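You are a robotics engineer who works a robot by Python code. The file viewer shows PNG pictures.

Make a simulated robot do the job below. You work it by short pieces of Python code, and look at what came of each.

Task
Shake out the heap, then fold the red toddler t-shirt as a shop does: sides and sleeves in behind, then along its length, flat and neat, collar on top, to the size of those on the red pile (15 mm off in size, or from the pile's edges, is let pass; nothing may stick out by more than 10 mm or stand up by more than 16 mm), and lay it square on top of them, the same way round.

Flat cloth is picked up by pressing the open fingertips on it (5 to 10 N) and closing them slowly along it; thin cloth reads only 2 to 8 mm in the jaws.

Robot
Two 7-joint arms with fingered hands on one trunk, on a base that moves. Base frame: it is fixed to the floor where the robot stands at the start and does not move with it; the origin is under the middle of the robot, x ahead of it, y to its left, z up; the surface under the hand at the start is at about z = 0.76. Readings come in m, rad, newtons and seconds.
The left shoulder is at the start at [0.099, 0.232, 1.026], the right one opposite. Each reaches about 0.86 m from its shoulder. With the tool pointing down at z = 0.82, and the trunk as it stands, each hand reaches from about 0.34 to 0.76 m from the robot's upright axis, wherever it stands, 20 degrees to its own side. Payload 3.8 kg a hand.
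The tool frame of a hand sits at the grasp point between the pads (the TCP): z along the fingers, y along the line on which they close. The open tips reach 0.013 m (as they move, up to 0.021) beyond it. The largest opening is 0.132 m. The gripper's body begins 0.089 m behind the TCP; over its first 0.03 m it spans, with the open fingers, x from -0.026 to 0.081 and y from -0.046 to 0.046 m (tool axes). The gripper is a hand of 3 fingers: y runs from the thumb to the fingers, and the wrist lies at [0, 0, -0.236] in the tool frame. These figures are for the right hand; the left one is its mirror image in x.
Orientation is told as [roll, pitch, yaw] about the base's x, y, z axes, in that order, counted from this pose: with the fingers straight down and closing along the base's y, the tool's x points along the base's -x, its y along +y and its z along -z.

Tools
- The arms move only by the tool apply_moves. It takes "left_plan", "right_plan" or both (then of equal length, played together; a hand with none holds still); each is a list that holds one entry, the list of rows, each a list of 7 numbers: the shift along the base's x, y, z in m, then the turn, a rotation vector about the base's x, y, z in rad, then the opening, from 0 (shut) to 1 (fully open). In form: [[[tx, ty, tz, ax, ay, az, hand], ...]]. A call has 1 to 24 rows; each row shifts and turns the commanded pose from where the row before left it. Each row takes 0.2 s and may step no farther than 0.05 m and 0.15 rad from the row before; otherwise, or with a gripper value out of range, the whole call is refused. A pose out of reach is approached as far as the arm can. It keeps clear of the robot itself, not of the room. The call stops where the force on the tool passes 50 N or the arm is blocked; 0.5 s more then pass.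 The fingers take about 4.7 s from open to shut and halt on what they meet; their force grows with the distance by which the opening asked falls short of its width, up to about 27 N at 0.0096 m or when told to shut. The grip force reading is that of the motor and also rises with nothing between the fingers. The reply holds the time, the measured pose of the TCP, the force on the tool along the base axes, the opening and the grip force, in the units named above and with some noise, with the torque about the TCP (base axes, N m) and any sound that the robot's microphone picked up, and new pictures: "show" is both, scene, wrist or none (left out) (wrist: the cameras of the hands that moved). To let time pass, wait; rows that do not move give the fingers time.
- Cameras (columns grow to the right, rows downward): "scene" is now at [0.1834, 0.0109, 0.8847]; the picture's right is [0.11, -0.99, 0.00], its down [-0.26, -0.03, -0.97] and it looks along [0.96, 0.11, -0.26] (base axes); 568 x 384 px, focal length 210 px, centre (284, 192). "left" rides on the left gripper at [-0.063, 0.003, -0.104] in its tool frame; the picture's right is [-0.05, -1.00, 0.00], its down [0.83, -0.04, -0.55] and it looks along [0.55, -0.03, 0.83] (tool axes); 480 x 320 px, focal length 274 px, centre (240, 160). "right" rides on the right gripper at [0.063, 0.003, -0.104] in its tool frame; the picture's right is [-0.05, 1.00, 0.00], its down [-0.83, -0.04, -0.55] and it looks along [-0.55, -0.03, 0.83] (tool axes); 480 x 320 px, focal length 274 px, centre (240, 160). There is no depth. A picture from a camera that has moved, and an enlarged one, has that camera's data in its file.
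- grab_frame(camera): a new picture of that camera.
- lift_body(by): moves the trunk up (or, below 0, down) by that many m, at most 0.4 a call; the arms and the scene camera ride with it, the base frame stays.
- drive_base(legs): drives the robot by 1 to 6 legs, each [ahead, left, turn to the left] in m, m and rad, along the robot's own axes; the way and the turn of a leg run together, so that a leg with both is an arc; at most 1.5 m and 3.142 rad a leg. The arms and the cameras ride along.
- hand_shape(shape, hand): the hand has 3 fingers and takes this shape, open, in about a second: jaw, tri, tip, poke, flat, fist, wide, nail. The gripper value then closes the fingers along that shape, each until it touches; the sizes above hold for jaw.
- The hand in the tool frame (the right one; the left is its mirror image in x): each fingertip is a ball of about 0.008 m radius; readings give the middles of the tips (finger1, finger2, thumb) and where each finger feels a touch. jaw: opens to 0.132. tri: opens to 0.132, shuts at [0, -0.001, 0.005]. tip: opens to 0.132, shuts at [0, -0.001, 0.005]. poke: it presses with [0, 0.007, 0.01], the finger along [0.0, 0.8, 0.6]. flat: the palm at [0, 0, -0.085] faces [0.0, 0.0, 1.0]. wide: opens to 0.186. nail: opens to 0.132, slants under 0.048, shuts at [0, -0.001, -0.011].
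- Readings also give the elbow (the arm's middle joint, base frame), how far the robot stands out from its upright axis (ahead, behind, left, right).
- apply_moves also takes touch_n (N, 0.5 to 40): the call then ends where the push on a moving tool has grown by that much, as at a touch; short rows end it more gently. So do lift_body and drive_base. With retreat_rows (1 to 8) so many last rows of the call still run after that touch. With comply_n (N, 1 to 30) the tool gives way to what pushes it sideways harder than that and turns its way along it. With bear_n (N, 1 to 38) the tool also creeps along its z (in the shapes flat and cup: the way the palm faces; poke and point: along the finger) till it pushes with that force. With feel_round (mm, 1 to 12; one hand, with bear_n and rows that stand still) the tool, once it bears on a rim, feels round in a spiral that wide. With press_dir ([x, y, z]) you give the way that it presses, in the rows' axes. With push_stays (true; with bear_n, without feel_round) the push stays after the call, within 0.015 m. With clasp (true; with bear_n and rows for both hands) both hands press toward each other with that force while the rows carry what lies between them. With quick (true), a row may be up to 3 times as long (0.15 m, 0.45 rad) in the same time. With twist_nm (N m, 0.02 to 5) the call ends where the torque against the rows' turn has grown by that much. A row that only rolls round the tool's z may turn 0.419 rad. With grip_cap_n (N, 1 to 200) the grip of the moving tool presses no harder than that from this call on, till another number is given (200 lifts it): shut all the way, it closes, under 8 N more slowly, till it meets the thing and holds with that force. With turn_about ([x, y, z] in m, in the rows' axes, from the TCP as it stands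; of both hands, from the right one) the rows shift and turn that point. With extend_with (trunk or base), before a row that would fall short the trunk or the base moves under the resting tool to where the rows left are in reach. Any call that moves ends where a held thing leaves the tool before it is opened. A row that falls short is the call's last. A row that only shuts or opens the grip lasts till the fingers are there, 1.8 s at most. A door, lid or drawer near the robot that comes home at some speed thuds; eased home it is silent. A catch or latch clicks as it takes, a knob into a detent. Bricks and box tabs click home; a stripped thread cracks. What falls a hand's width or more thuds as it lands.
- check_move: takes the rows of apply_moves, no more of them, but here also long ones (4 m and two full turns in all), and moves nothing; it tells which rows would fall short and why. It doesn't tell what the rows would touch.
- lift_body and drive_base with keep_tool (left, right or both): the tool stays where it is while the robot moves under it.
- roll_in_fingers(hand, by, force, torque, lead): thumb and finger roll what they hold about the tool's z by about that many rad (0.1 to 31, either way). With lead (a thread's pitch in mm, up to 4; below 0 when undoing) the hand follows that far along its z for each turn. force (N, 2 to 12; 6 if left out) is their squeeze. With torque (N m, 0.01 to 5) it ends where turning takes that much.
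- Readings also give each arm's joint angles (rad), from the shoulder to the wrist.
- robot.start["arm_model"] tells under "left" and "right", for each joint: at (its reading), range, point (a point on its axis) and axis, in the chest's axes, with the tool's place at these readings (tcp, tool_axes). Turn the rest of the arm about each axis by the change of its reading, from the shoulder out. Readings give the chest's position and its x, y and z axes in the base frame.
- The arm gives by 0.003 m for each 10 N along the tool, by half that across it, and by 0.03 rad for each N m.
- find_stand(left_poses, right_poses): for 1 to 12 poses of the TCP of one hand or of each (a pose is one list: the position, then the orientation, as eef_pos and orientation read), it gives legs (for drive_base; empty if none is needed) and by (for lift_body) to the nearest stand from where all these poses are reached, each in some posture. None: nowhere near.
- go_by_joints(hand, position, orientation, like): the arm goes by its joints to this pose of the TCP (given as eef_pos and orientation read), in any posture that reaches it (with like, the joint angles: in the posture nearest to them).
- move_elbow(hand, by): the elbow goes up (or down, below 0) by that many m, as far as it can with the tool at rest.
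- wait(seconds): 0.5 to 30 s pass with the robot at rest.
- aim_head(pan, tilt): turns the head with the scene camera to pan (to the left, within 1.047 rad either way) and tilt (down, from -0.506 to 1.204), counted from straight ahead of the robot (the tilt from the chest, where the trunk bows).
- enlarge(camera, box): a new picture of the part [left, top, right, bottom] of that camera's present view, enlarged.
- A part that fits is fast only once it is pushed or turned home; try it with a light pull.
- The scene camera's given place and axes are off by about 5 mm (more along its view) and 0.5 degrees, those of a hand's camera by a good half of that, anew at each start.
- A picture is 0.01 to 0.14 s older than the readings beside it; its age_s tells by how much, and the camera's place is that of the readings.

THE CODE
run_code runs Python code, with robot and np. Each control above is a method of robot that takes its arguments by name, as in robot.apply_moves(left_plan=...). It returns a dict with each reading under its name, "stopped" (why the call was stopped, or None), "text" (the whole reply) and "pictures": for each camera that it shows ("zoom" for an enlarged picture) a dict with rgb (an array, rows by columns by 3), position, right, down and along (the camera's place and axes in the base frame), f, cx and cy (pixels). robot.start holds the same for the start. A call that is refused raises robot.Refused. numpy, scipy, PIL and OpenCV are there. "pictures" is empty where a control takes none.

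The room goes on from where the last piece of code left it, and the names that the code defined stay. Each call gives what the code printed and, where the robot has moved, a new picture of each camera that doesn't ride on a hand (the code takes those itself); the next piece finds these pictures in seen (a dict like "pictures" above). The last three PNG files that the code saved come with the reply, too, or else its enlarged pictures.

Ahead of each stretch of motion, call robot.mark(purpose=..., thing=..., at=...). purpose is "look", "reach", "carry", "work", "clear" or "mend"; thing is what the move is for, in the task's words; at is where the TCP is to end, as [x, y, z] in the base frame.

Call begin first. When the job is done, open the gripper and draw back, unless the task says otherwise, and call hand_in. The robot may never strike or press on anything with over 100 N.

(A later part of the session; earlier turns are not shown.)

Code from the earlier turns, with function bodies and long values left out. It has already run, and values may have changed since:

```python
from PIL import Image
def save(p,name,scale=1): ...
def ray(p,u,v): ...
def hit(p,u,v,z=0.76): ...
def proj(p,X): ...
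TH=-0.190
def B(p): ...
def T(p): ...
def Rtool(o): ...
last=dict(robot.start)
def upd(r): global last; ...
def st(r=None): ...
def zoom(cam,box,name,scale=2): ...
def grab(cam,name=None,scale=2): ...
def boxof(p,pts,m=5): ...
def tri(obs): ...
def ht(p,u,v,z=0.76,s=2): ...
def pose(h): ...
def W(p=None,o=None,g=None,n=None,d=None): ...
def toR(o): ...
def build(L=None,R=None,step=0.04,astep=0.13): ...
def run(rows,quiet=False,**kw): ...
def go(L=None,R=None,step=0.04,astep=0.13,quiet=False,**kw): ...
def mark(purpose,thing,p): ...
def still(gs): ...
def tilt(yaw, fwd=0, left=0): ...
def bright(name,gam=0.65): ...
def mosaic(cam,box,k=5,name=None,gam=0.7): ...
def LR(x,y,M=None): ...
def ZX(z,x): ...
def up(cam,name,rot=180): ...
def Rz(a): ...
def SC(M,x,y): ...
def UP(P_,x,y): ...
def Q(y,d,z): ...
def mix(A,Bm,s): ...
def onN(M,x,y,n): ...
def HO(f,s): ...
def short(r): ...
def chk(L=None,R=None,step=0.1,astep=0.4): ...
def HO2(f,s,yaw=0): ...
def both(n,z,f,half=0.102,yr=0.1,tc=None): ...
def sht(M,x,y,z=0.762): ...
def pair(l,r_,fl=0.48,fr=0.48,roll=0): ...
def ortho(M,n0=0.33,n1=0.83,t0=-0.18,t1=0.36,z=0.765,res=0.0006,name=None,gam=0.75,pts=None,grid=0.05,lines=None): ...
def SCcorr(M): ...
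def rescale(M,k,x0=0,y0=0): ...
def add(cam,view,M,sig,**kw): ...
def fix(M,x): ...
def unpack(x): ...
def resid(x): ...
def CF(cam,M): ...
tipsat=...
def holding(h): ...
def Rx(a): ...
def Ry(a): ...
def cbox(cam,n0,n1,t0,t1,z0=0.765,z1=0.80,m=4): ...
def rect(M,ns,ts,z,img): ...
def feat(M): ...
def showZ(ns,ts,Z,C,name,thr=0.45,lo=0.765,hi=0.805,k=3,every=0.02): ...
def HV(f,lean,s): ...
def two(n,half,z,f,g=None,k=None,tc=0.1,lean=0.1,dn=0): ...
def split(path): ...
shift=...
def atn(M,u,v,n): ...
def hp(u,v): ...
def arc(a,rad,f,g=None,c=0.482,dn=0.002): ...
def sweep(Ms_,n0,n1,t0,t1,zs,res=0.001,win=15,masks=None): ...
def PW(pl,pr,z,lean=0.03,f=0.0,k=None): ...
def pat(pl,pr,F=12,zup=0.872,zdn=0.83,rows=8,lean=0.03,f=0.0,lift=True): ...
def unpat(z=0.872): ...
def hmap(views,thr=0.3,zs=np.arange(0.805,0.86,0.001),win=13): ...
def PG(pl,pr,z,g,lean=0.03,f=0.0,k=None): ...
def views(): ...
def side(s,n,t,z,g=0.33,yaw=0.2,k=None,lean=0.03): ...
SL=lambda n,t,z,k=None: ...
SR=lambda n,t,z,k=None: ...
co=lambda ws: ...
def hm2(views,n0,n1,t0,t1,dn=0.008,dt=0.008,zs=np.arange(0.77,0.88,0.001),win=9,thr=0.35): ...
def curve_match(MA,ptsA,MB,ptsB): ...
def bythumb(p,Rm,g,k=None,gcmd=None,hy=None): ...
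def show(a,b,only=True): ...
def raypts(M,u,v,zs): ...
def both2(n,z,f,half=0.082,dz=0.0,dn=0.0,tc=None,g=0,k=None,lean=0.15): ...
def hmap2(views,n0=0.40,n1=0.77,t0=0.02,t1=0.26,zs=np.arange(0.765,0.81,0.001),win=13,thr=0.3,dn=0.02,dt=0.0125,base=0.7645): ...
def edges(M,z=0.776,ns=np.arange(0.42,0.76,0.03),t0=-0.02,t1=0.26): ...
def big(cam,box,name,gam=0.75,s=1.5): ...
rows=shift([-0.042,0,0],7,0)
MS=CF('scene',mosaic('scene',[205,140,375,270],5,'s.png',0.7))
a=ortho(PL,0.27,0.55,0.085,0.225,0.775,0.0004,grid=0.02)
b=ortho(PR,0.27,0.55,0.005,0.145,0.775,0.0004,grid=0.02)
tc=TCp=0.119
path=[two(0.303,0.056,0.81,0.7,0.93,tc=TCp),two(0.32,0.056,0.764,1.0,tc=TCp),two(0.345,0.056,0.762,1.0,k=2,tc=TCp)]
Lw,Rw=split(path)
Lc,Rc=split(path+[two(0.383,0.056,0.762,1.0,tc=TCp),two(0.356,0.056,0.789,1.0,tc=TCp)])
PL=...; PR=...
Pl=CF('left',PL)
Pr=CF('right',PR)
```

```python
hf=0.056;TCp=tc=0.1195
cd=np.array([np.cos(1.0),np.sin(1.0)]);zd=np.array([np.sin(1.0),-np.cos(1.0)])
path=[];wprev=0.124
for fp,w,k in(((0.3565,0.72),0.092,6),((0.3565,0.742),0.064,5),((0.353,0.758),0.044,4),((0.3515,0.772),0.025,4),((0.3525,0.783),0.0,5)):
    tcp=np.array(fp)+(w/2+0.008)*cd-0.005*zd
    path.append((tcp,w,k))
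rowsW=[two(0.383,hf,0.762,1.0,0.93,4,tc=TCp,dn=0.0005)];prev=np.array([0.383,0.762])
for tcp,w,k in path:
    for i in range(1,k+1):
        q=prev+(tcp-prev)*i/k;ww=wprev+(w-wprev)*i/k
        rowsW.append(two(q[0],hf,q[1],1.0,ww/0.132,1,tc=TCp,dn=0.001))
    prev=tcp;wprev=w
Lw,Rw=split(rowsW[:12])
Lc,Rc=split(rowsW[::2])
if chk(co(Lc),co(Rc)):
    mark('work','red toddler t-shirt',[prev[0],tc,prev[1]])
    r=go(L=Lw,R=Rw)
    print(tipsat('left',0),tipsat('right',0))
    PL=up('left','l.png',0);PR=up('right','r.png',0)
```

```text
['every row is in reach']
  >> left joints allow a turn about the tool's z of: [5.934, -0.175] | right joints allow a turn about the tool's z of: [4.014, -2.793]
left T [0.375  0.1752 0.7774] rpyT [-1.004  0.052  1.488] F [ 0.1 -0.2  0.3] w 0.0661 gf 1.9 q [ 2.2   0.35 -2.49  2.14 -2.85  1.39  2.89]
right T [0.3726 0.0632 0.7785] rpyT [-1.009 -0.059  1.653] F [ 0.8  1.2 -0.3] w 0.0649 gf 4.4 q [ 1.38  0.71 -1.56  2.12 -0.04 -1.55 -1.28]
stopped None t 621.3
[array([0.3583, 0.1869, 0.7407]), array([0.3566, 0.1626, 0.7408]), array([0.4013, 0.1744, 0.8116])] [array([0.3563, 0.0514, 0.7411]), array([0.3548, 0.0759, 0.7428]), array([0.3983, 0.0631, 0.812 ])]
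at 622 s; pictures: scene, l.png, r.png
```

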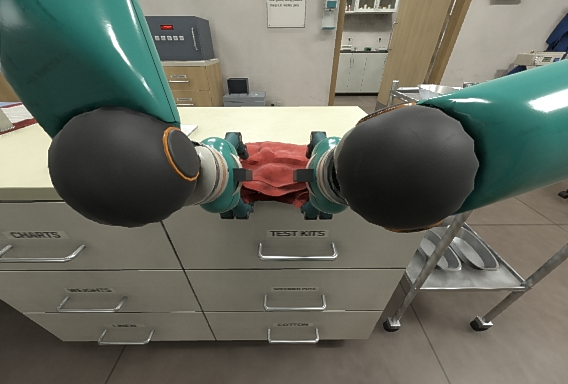

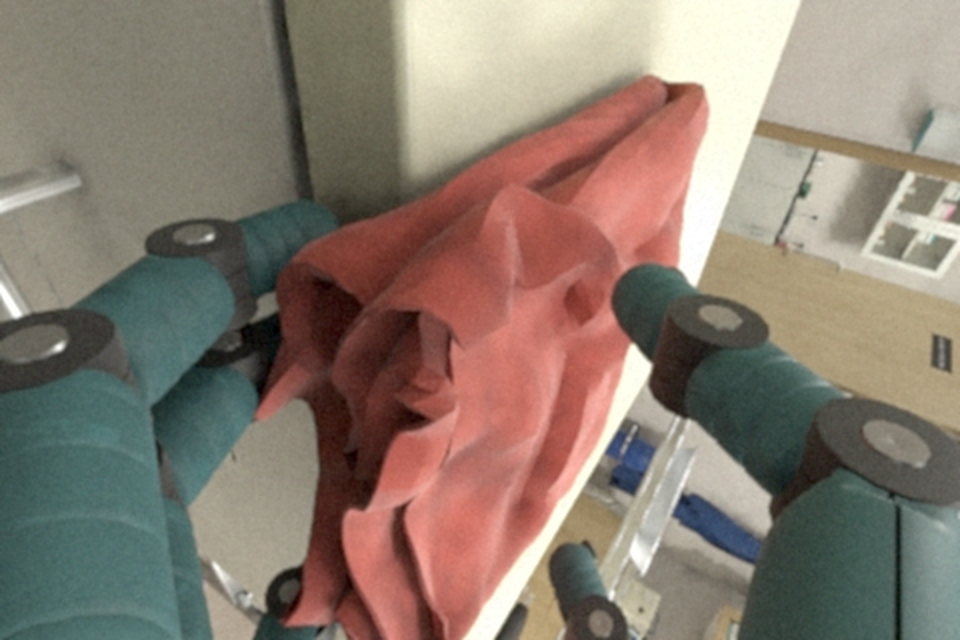

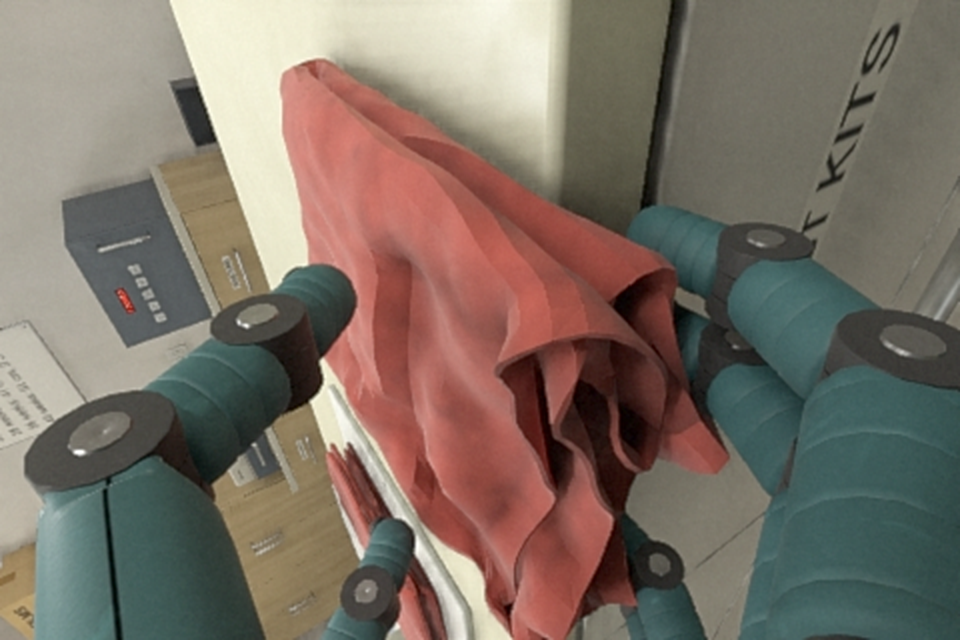

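```python
Lw,Rw=split(rowsW[12:])
r=go(L=Lw,R=Rw)
r=run({'left':still([0,0]),'right':still([0,0])});print(holding('left'),holding('right'))
PL=up('left','l.png',0);PR=up('right','r.png',0)
Ms=CF('scene',mosaic('scene',[225,130,335,210],6,'s.png',0.55))
```

```text
>> left joints allow a turn about the tool's z of: [5.934, -0.175] | right joints allow a turn about the tool's z of: [4.014, -2.967]
left T [0.3534 0.1757 0.7922] rpyT [-1.004  0.052  1.488] F [ 0.4 -0.3  0.5] w 0.0149 gf 26.6 q [ 2.18  0.39 -2.44  2.22 -2.85  1.47  2.84]
right T [0.3521 0.0639 0.7921] rpyT [-0.998 -0.052  1.652] F [ 0.5  1.  -0.5] w 0.0 gf 0.0 q [ 1.38  0.71 -1.56  2.19 -0.02 -1.63 -1.3 ]
stopped None t 624.8
  >> left joints allow a turn about the tool's z of: [5.934, -0.175] | right joints allow a turn about the tool's z of: [4.014, -2.967]
left T [0.3535 0.1756 0.7922] rpyT [-1.003  0.052  1.487] F [ 0.5 -0.3  0.3] w 0.0147 gf 27.1 q [ 2.18  0.39 -2.44  2.22 -2.85  1.47  2.84]
right T [0.3522 0.0639 0.7922] rpyT [-0.998 -0.052  1.652] F [ 0.5  1.2 -0.5] w 0.0 gf 26.8 q [ 1.39  0.71 -1.56  2.19 -0.02 -1.63 -1.3 ]
stopped None t 625.7
(-0.0088, 0.01985) (-0.0118, 0.0185)
at 626 s; pictures: scene, l.png, r.png, s.png
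```

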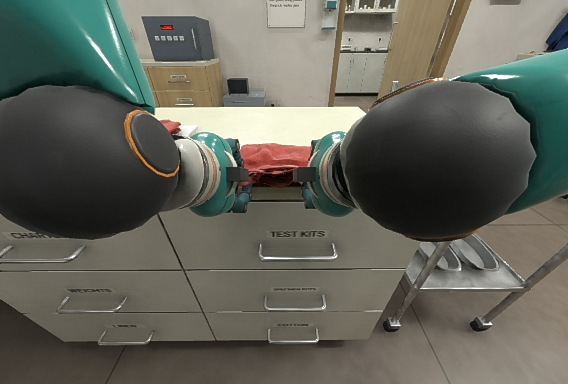

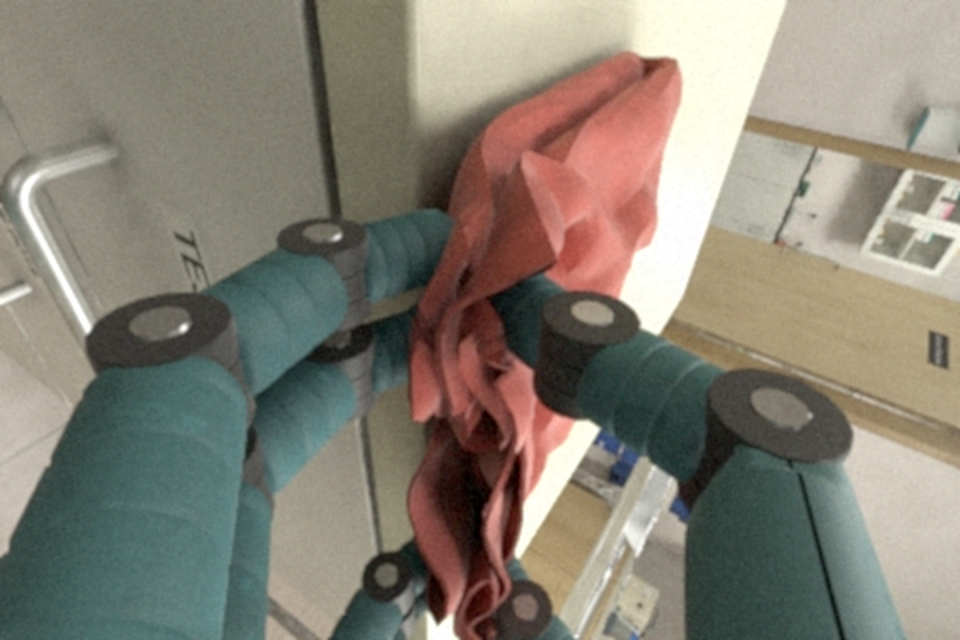

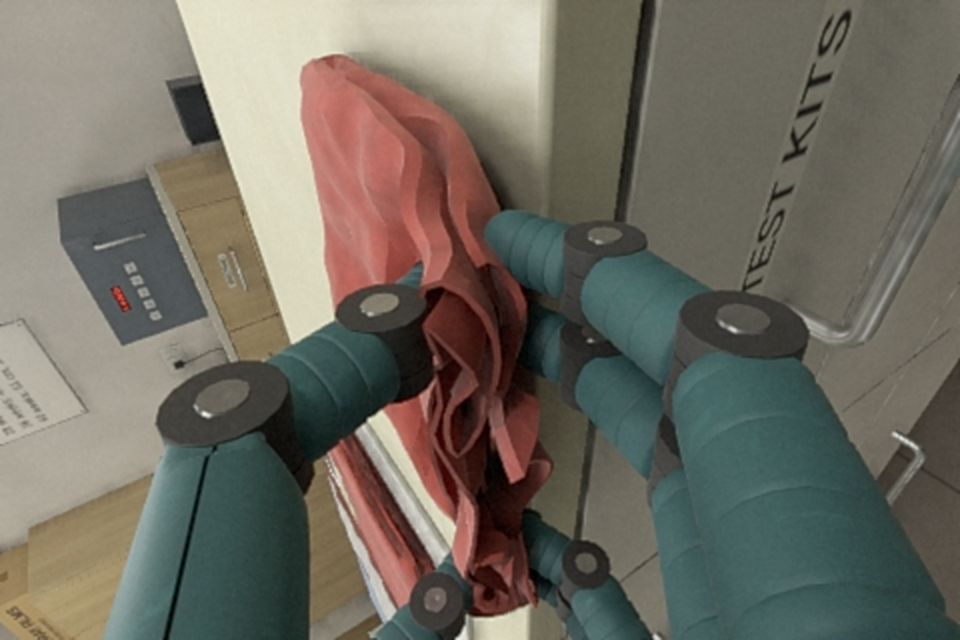

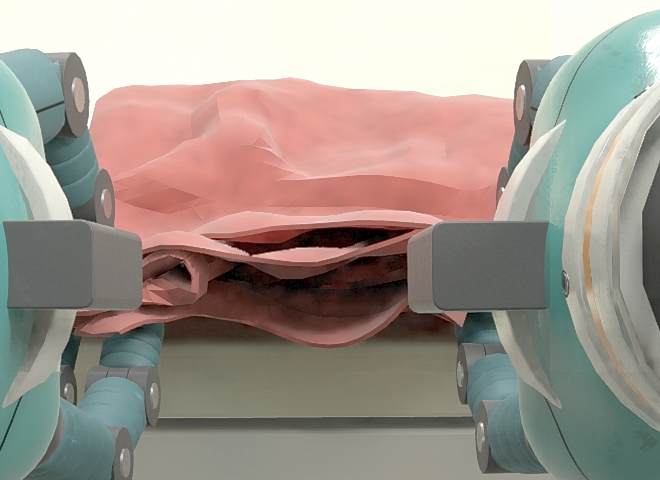

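```python
tc=0.1197;hf=0.0572
path=[two(0.356,hf,0.825,0.92,tc=tc),two(0.372,hf,0.865,0.75,tc=tc),two(0.39,hf,0.91,0.55,tc=tc),two(0.39,hf,0.96,0.35,tc=tc),two(0.35,hf,1.0,0.15,tc=tc),two(0.30,hf,1.01,0.05,tc=tc)]
Lw,Rw=split(path)
if chk(Lw,Rw):
    mark('carry','red toddler t-shirt',[0.30,tc,1.01])
    r=go(Lw,Rw,step=0.02,astep=0.07)
    print(holding('left'),holding('right'))
    Ms=CF('scene',mosaic('scene',[150,0,420,220],4,'s.png'))
    PL=up('left','l.png');PR=up('right','r.png')
```

```text
['every row is in reach']
  >> left joints allow a turn about the tool's z of: [4.363, -2.094] | right joints allow a turn about the tool's z of: [4.712, -1.396]
left T [0.2997 0.1765 1.0103] rpyT [-0.047  0.105  1.569] F [-0.2 -0.2  0.1] w 0.0111 gf 27.2 q [ 2.62  1.04 -1.94  1.99 -1.    1.11  1.23]
right T [0.2995 0.0625 1.0099] rpyT [-0.052 -0.101  1.583] F [ 0.7  1.3 -0.6] w 0.0 gf 26.9 q [ 1.89  0.87 -0.97  1.94  1.73 -1.73 -1.64]
stopped None t 629.6
(-0.0053, 0.01785) (-0.01, 0.0164)
at 630 s; pictures: scene, s.png, l.png, r.png
```

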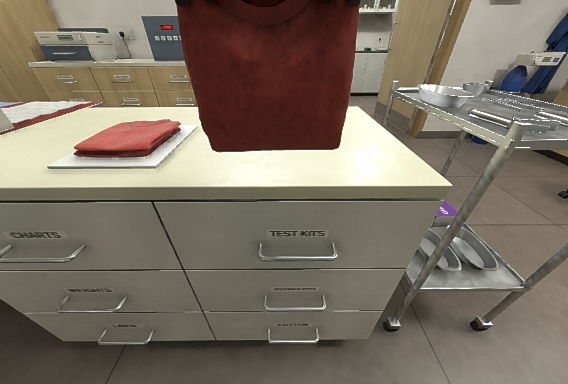

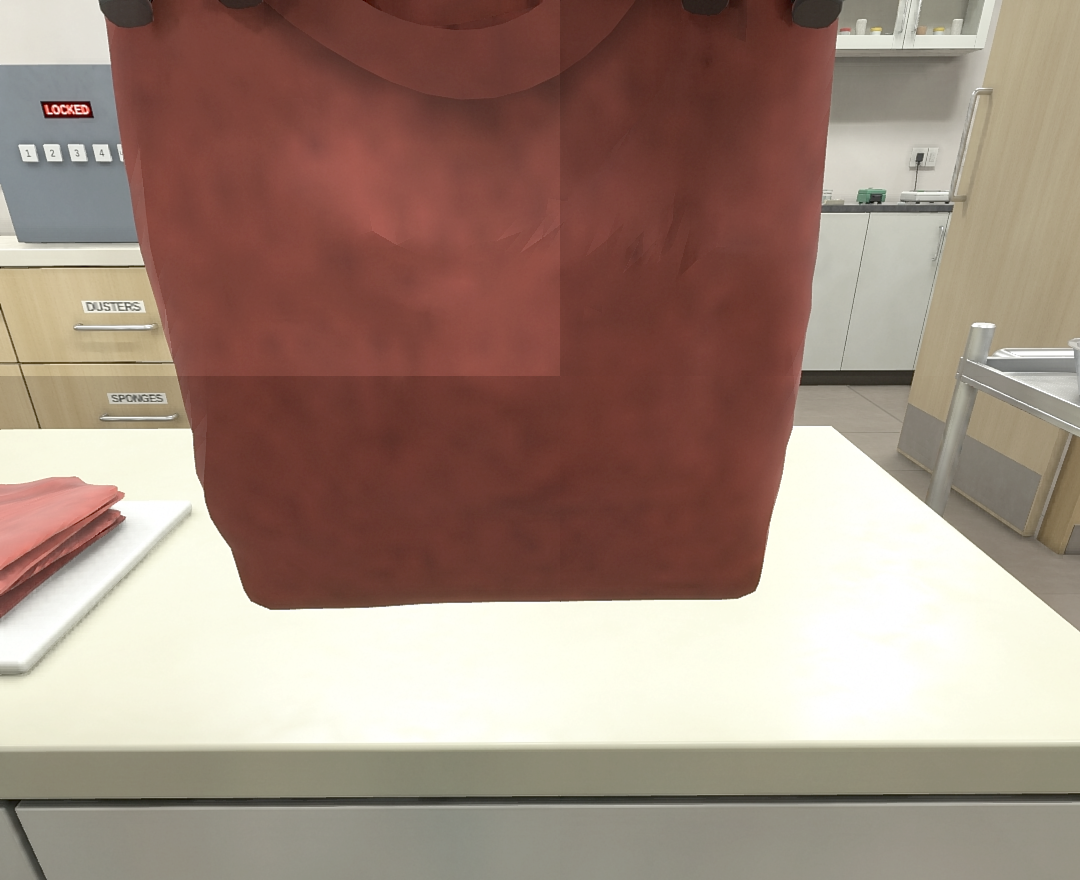

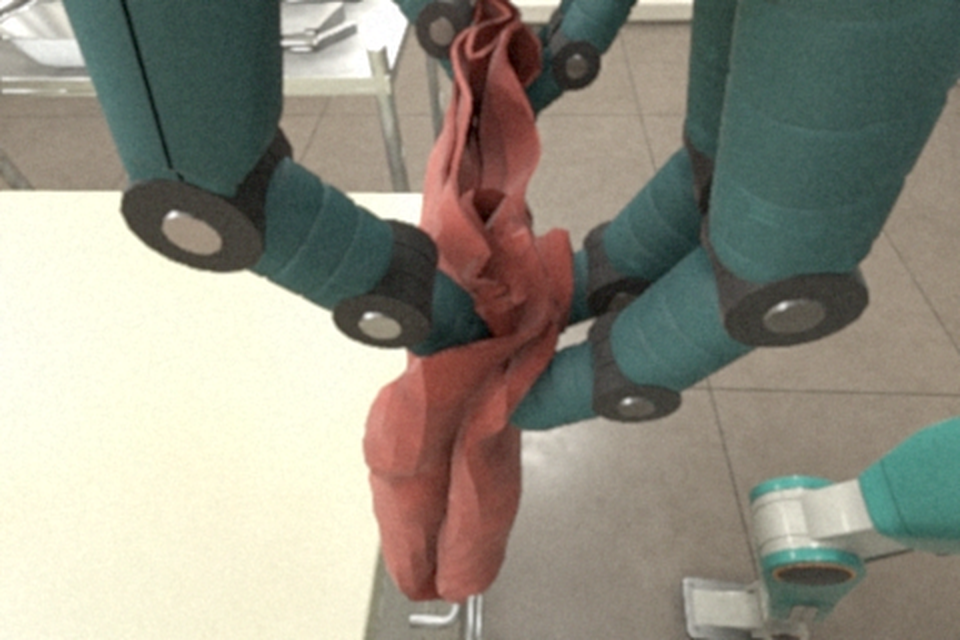

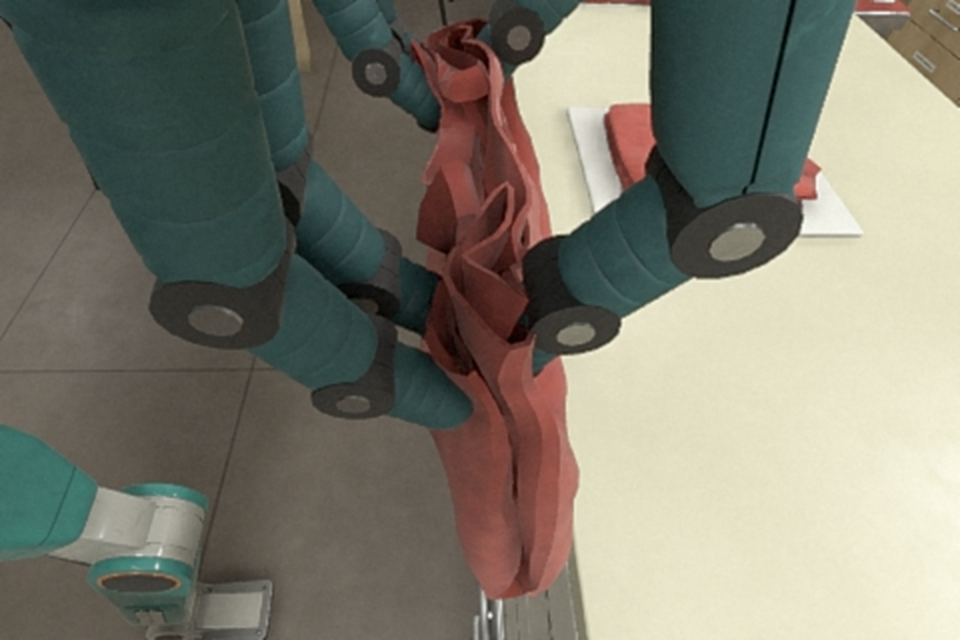

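```python
Mc=Ms
print('cam',T(Mc['position']))
for h in('left','right'):
    for q in tipsat(h,0): print(h,q.round(4),proj(Mc,B(q)).round())
for nm,(u,v),n in [('front neck rib bottom',(470,98),0.288),('L top',(110,50),0.297),('R top',(835,50),0.297),('L mid',(160,310),0.297),('R mid',(812,310),0.297),('L low',(205,500),0.297),('R low',(778,500),0.297),('L low2',(242,585),0.297),('R low2',(761,585),0.297),('botL',(280,609),0.292),('botM',(500,602),0.292),('botR',(735,599),0.292)]:
    print(nm,atn(Mc,u,v,n).round(4))
Pl=CF('left',PL);Pr=CF('right',PR)
print('botL',tri([(Mc,262,606),(Pl,480-440/2,320-600/2)]));print('botR',tri([(Mc,750,596),(Pr,480-512/2,320-597/2)]))
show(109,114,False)
```

```text
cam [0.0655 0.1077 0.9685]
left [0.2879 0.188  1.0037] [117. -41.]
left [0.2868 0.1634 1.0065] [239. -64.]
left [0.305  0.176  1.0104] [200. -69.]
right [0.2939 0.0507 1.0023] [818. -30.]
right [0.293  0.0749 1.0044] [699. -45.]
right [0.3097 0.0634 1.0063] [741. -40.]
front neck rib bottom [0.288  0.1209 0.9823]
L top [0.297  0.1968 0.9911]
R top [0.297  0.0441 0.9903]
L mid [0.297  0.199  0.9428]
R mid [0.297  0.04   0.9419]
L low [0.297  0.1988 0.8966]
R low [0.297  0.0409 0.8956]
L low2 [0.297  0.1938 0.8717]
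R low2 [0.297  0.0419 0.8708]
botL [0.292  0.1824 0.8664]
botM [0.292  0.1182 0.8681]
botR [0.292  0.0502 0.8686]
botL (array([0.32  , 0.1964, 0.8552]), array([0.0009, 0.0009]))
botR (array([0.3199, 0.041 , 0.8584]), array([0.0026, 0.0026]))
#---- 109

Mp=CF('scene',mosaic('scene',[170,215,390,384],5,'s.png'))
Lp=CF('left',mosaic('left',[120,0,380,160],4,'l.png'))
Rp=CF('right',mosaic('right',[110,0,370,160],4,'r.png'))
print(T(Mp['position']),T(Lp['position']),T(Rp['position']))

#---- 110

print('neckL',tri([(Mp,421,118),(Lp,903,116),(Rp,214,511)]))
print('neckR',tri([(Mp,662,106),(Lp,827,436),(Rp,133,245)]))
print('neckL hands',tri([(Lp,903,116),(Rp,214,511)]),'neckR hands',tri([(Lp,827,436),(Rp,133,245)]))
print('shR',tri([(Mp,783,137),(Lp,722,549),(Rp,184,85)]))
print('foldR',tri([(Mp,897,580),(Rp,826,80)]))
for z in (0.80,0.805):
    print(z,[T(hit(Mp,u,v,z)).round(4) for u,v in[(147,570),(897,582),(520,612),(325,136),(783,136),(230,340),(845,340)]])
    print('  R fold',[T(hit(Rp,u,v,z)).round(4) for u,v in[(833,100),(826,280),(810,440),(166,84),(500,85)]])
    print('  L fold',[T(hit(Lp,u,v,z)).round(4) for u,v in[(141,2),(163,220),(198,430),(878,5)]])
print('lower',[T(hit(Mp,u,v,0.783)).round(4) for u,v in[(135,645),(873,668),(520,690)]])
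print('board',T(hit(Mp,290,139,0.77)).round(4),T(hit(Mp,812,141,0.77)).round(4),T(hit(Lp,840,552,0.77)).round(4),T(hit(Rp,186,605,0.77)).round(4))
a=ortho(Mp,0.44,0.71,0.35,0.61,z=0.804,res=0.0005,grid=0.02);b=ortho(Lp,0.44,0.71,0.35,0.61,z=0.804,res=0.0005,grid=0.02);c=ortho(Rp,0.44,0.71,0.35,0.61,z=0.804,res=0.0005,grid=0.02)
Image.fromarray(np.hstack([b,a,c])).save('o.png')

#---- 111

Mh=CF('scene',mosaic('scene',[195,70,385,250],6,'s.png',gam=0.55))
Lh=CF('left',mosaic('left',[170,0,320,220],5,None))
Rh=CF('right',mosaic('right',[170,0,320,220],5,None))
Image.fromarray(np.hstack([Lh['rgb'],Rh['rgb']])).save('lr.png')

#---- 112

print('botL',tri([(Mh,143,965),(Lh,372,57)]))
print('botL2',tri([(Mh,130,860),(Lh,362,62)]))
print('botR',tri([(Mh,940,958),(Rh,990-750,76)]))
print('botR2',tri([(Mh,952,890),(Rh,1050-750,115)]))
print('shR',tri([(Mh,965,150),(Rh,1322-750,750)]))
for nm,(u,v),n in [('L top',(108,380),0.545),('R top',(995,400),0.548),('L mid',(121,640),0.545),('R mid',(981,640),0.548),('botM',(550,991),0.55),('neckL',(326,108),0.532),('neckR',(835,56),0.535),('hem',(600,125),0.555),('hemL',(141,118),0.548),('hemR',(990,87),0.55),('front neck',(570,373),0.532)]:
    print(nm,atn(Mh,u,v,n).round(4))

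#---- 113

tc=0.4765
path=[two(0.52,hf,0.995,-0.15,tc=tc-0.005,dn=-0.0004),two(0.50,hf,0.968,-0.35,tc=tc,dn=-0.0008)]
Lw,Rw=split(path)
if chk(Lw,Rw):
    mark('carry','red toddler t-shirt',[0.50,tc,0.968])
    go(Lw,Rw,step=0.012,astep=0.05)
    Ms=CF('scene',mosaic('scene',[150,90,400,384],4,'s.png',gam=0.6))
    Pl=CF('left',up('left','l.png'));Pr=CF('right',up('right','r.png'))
at 630 s; pictures: none, as the robot has not moved
```

```python
x,y,hd=last['robot x, y, heading']
tgt=B([0.112,0.474,0]);d=tgt[:2]-np.array([x,y]);hm=(hd+TH)/2
leg=[float(d[0]*np.cos(hm)+d[1]*np.sin(hm)),float(-d[0]*np.sin(hm)+d[1]*np.cos(hm)),float(TH-hd)]
print(leg)
mark('carry','red toddler t-shirt',[0.538,0.485,1.01])
r=upd(robot.drive_base(legs=[leg]));st()
r=upd(robot.aim_head(pan=0.0,tilt=0.3))
x,y,hd=last['robot x, y, heading'];print(T([x,y,0]),hd)
print(holding('left'),holding('right'))
PL=up('left','l.png');PR=up('right','r.png')
Ms=CF('scene',mosaic('scene',[130,20,440,384],3,'s.png'))
```

```text
[0.236460785568759, 0.3679550435736034, 0.007000000000000006]
left T [0.5333 0.5482 1.01  ] rpyT [-0.045  0.105  1.574] F [ 0.2 -0.8  0.2] w 0.0111 gf 26.4 q [ 2.62  1.04 -1.94  1.99 -1.    1.11  1.23]
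right T [0.5335 0.434  1.0101] rpyT [-0.051 -0.101  1.59 ] F [ 0.5  1.3 -0.4] w 0.0 gf 27.0 q [ 1.89  0.87 -0.97  1.94  1.73 -1.73 -1.64]
stopped None t 634.4
[0.1043 0.4747 0.    ] -0.19
(-0.0053, 0.01785) (-0.01, 0.0164)
at 637 s; pictures: scene, l.png, r.png, s.png
```

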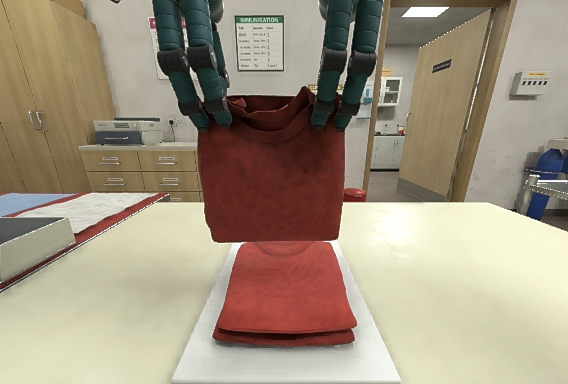

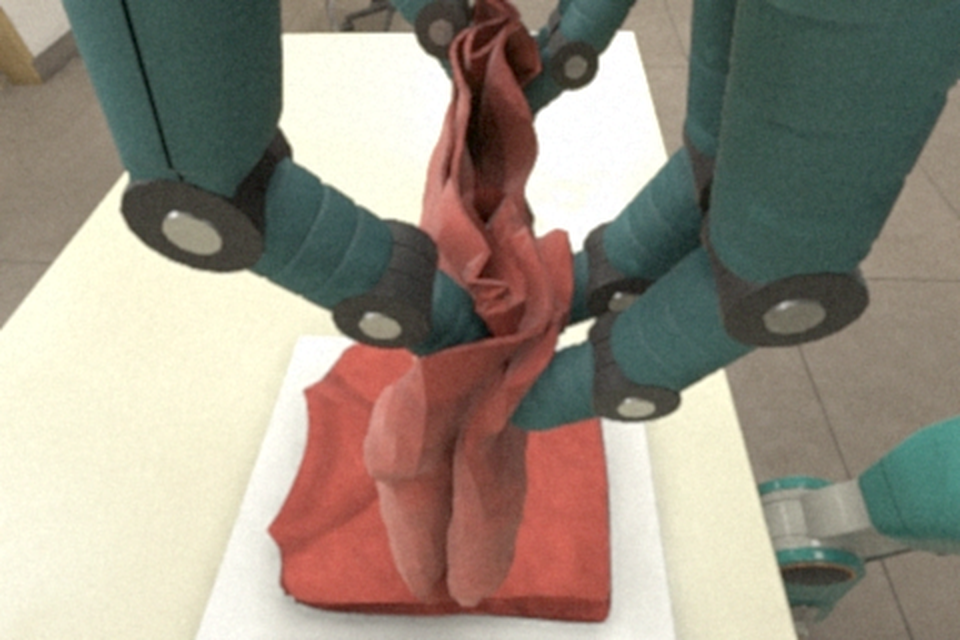

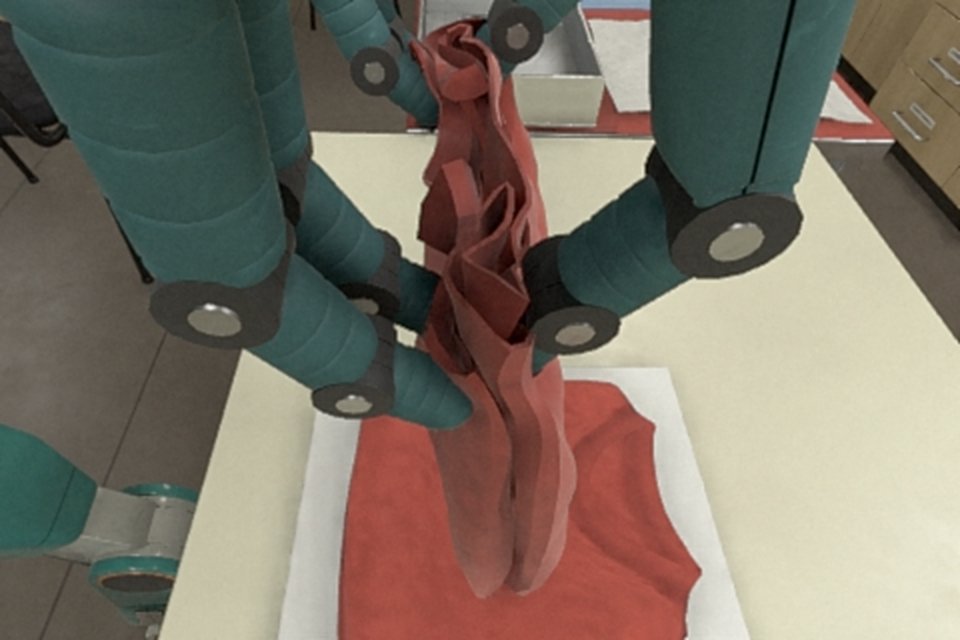

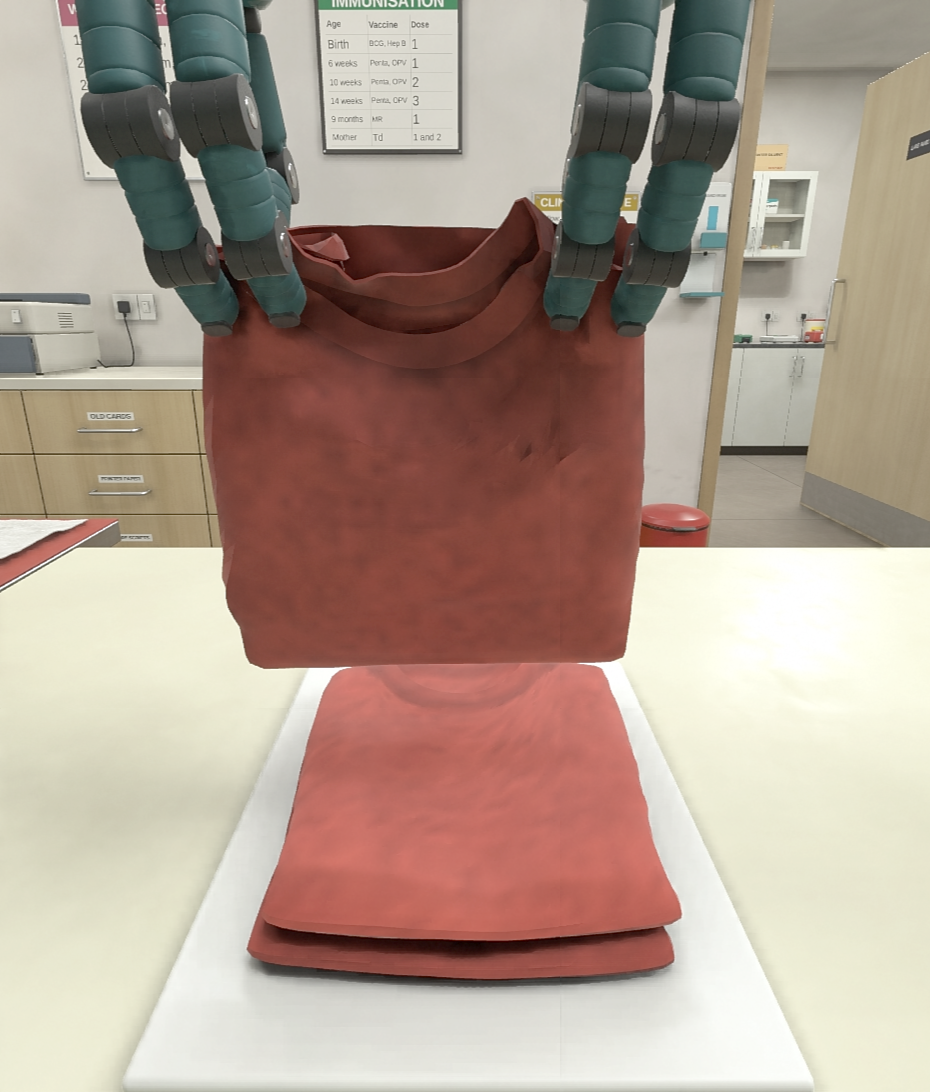

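```python
Mp=CF('scene',mosaic('scene',[170,215,390,384],5,'s.png'))
Lp=CF('left',mosaic('left',[120,0,380,160],4,'l.png'))
Rp=CF('right',mosaic('right',[110,0,370,160],4,'r.png'))
print(T(Mp['position']),T(Lp['position']),T(Rp['position']))
```

```text
[0.3035 0.4778 0.9989] [0.5235 0.6219 1.1051] [0.5278 0.3592 1.1054]
at 637 s; pictures: s.png, l.png, r.png
```

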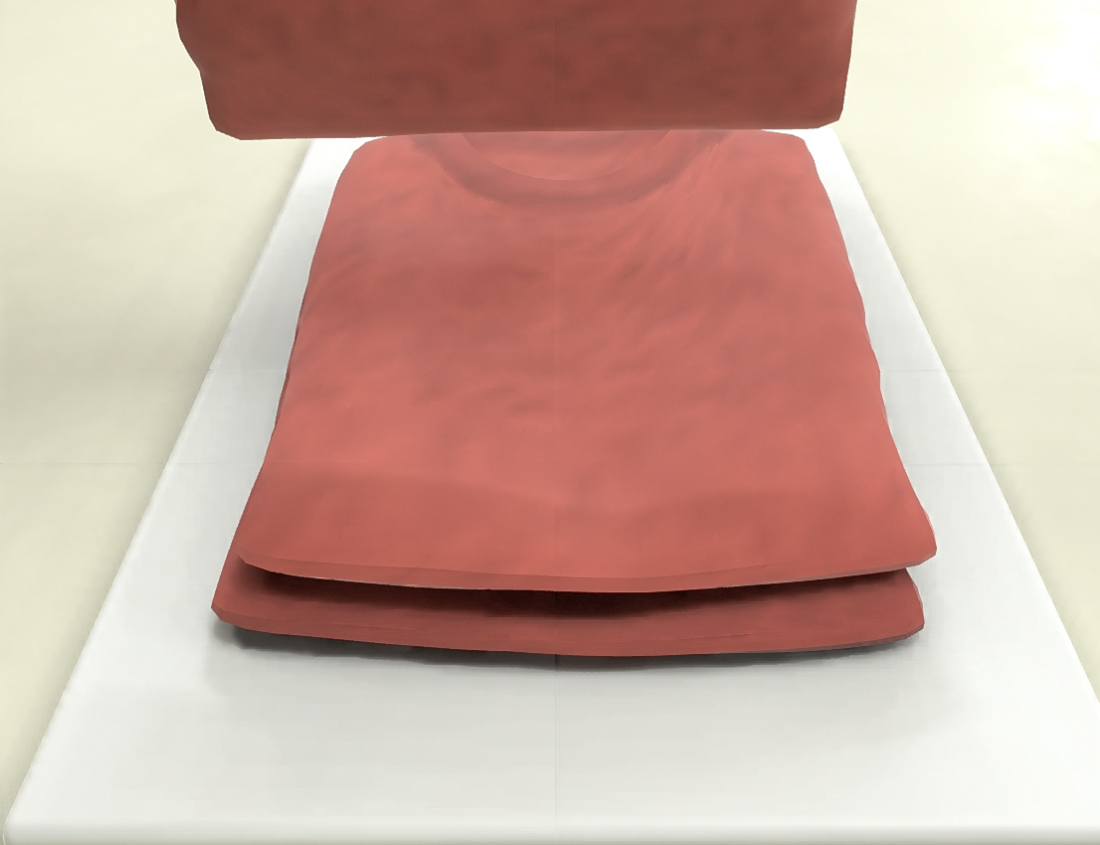

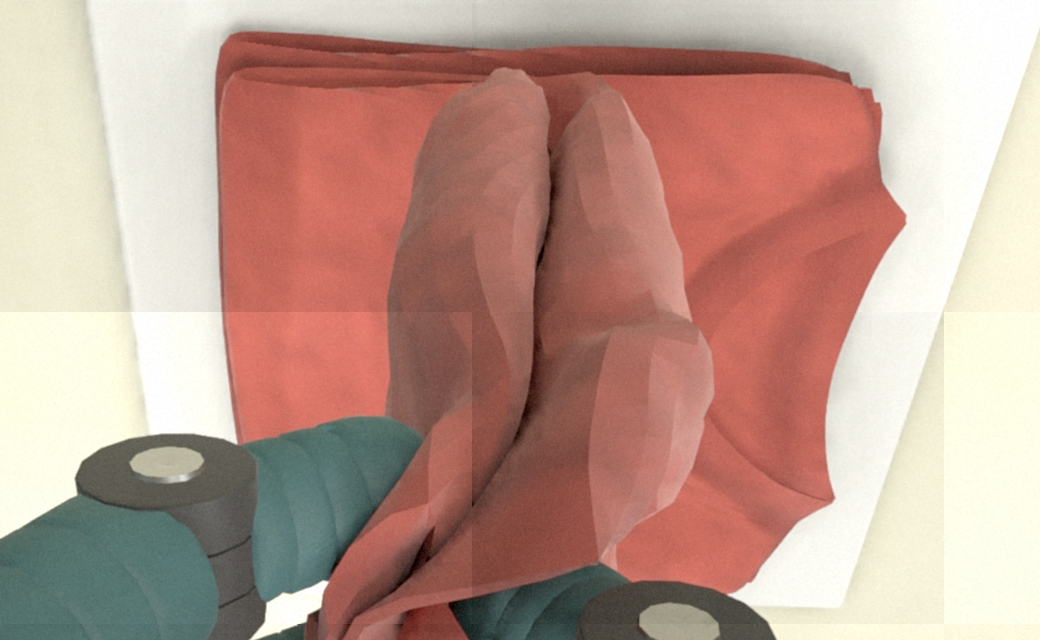

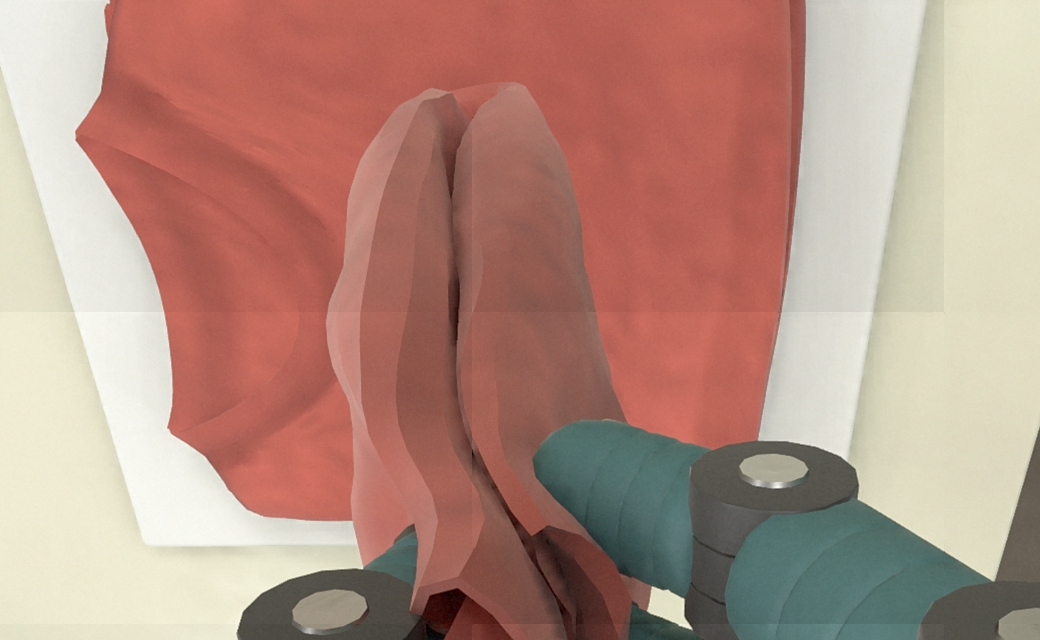

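```python
print('neckL',tri([(Lp,906,220),(Rp,169,429)]),'neckR',tri([(Lp,833,500),(Rp,76,137)]))
print('foldL top',tri([(Mp,238,556),(Lp,232,76)]),'foldL low',tri([(Mp,213,608),(Lp,228,36)]))
print('board far L',T(hit(Rp,146,543,0.77)).round(4),' far R',T(hit(Lp,844,606,0.77)).round(4),'near L',T(hit(Mp,6,828,0.77)).round(4))
for z in (0.80,0.805):
    print(z,[T(hit(Mp,u,v,z)).round(4) for u,v in[(238,556),(936,550),(580,582),(355,150),(805,142),(295,340),(870,340)]])
    print('  R fold',[T(hit(Rp,u,v,z)).round(4) for u,v in[(790,10),(785,220),(762,420),(108,10),(245,515)]])
    print('  L fold',[T(hit(Lp,u,v,z)).round(4) for u,v in[(222,100),(222,250),(238,430),(872,90),(748,585),(700,74)]])
print('lower',[T(hit(Mp,u,v,0.783)).round(4) for u,v in[(213,608),(923,622),(580,648)]])
print('botL',tri([(Mp,225,134),(Lp,520,72)]),tri([(Mp,225,134),(Lp,560,85)]))
print('botR',tri([(Mp,832,123),(Rp,510,84)]),tri([(Mp,832,123),(Rp,470,92)]))
Mh=CF('scene',mosaic('scene',[185,70,375,250],6,'s.png',gam=0.55))
Lh=CF('left',mosaic('left',[170,110,320,320],5,None))
Rh=CF('right',mosaic('right',[170,110,320,320],5,None))
Image.fromarray(np.hstack([Lh['rgb'],Rh['rgb']])).save('lr.png')
```

```text
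neckL (array([0.6598, 0.5247, 0.801 ]), array([0.0001, 0.0001])) neckR (array([0.6614, 0.4363, 0.8058]), array([0.0003, 0.0003]))
foldL top (array([0.4763, 0.551 , 0.7952]), array([0.0001, 0.0001])) foldL low (array([0.4744, 0.5574, 0.7826]), array([0.0004, 0.0004]))
board far L [0.6939 0.5896 0.77  ]  far R [0.695  0.3656 0.77  ] near L [0.4407 0.5864 0.77  ]
0.8 [array([0.4723, 0.5492, 0.8   ]), array([0.4741, 0.4023, 0.8   ]), array([0.4666, 0.4774, 0.8   ]), array([0.6319, 0.5568, 0.8   ]), array([0.6372, 0.3958, 0.8   ]), array([0.5364, 0.5537, 0.8   ]), array([0.5366, 0.3994, 0.8   ])]
  R fold [array([0.4789, 0.413 , 0.8   ]), array([0.4742, 0.4633, 0.8   ]), array([0.4741, 0.5238, 0.8   ]), array([0.6473, 0.4084, 0.8   ]), array([0.6421, 0.5577, 0.8   ])]
  L fold [array([0.474 , 0.5465, 0.8   ]), array([0.4705, 0.508 , 0.8   ]), array([0.4702, 0.4521, 0.8   ]), array([0.641 , 0.5567, 0.8   ]), array([0.6427, 0.397 , 0.8   ]), array([0.5955, 0.5583, 0.8   ])]
0.805 [array([0.4681, 0.5474, 0.805 ]), array([0.4698, 0.4042, 0.805 ]), array([0.4625, 0.4774, 0.805 ]), array([0.6236, 0.5549, 0.805 ]), array([0.6288, 0.3979, 0.805 ]), array([0.5305, 0.5518, 0.805 ]), array([0.5307, 0.4014, 0.805 ])]
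  R fold [array([0.4797, 0.4121, 0.805 ]), array([0.4751, 0.4616, 0.805 ]), array([0.475 , 0.5211, 0.805 ]), array([0.6453, 0.4076, 0.805 ]), array([0.6403, 0.5544, 0.805 ])]
  L fold [array([0.4748, 0.5477, 0.805 ]), array([0.4714, 0.5099, 0.805 ]), array([0.4711, 0.4549, 0.805 ]), array([0.6391, 0.5578, 0.805 ]), array([0.6408, 0.4007, 0.805 ]), array([0.5943, 0.5594, 0.805 ])]
lower [array([0.4743, 0.5569, 0.783 ]), array([0.4716, 0.4042, 0.783 ]), array([0.4657, 0.4774, 0.783 ])]
botL (array([0.5444, 0.5691, 0.8578]), array([0.0002, 0.0002])) (array([0.5519, 0.569 , 0.8549]), array([0.003, 0.003]))
botR (array([0.5433, 0.4131, 0.8618]), array([0.0008, 0.0008])) (array([0.551 , 0.4131, 0.8584]), array([0.0029, 0.0029]))
at 637 s; pictures: s.png, lr.png
```

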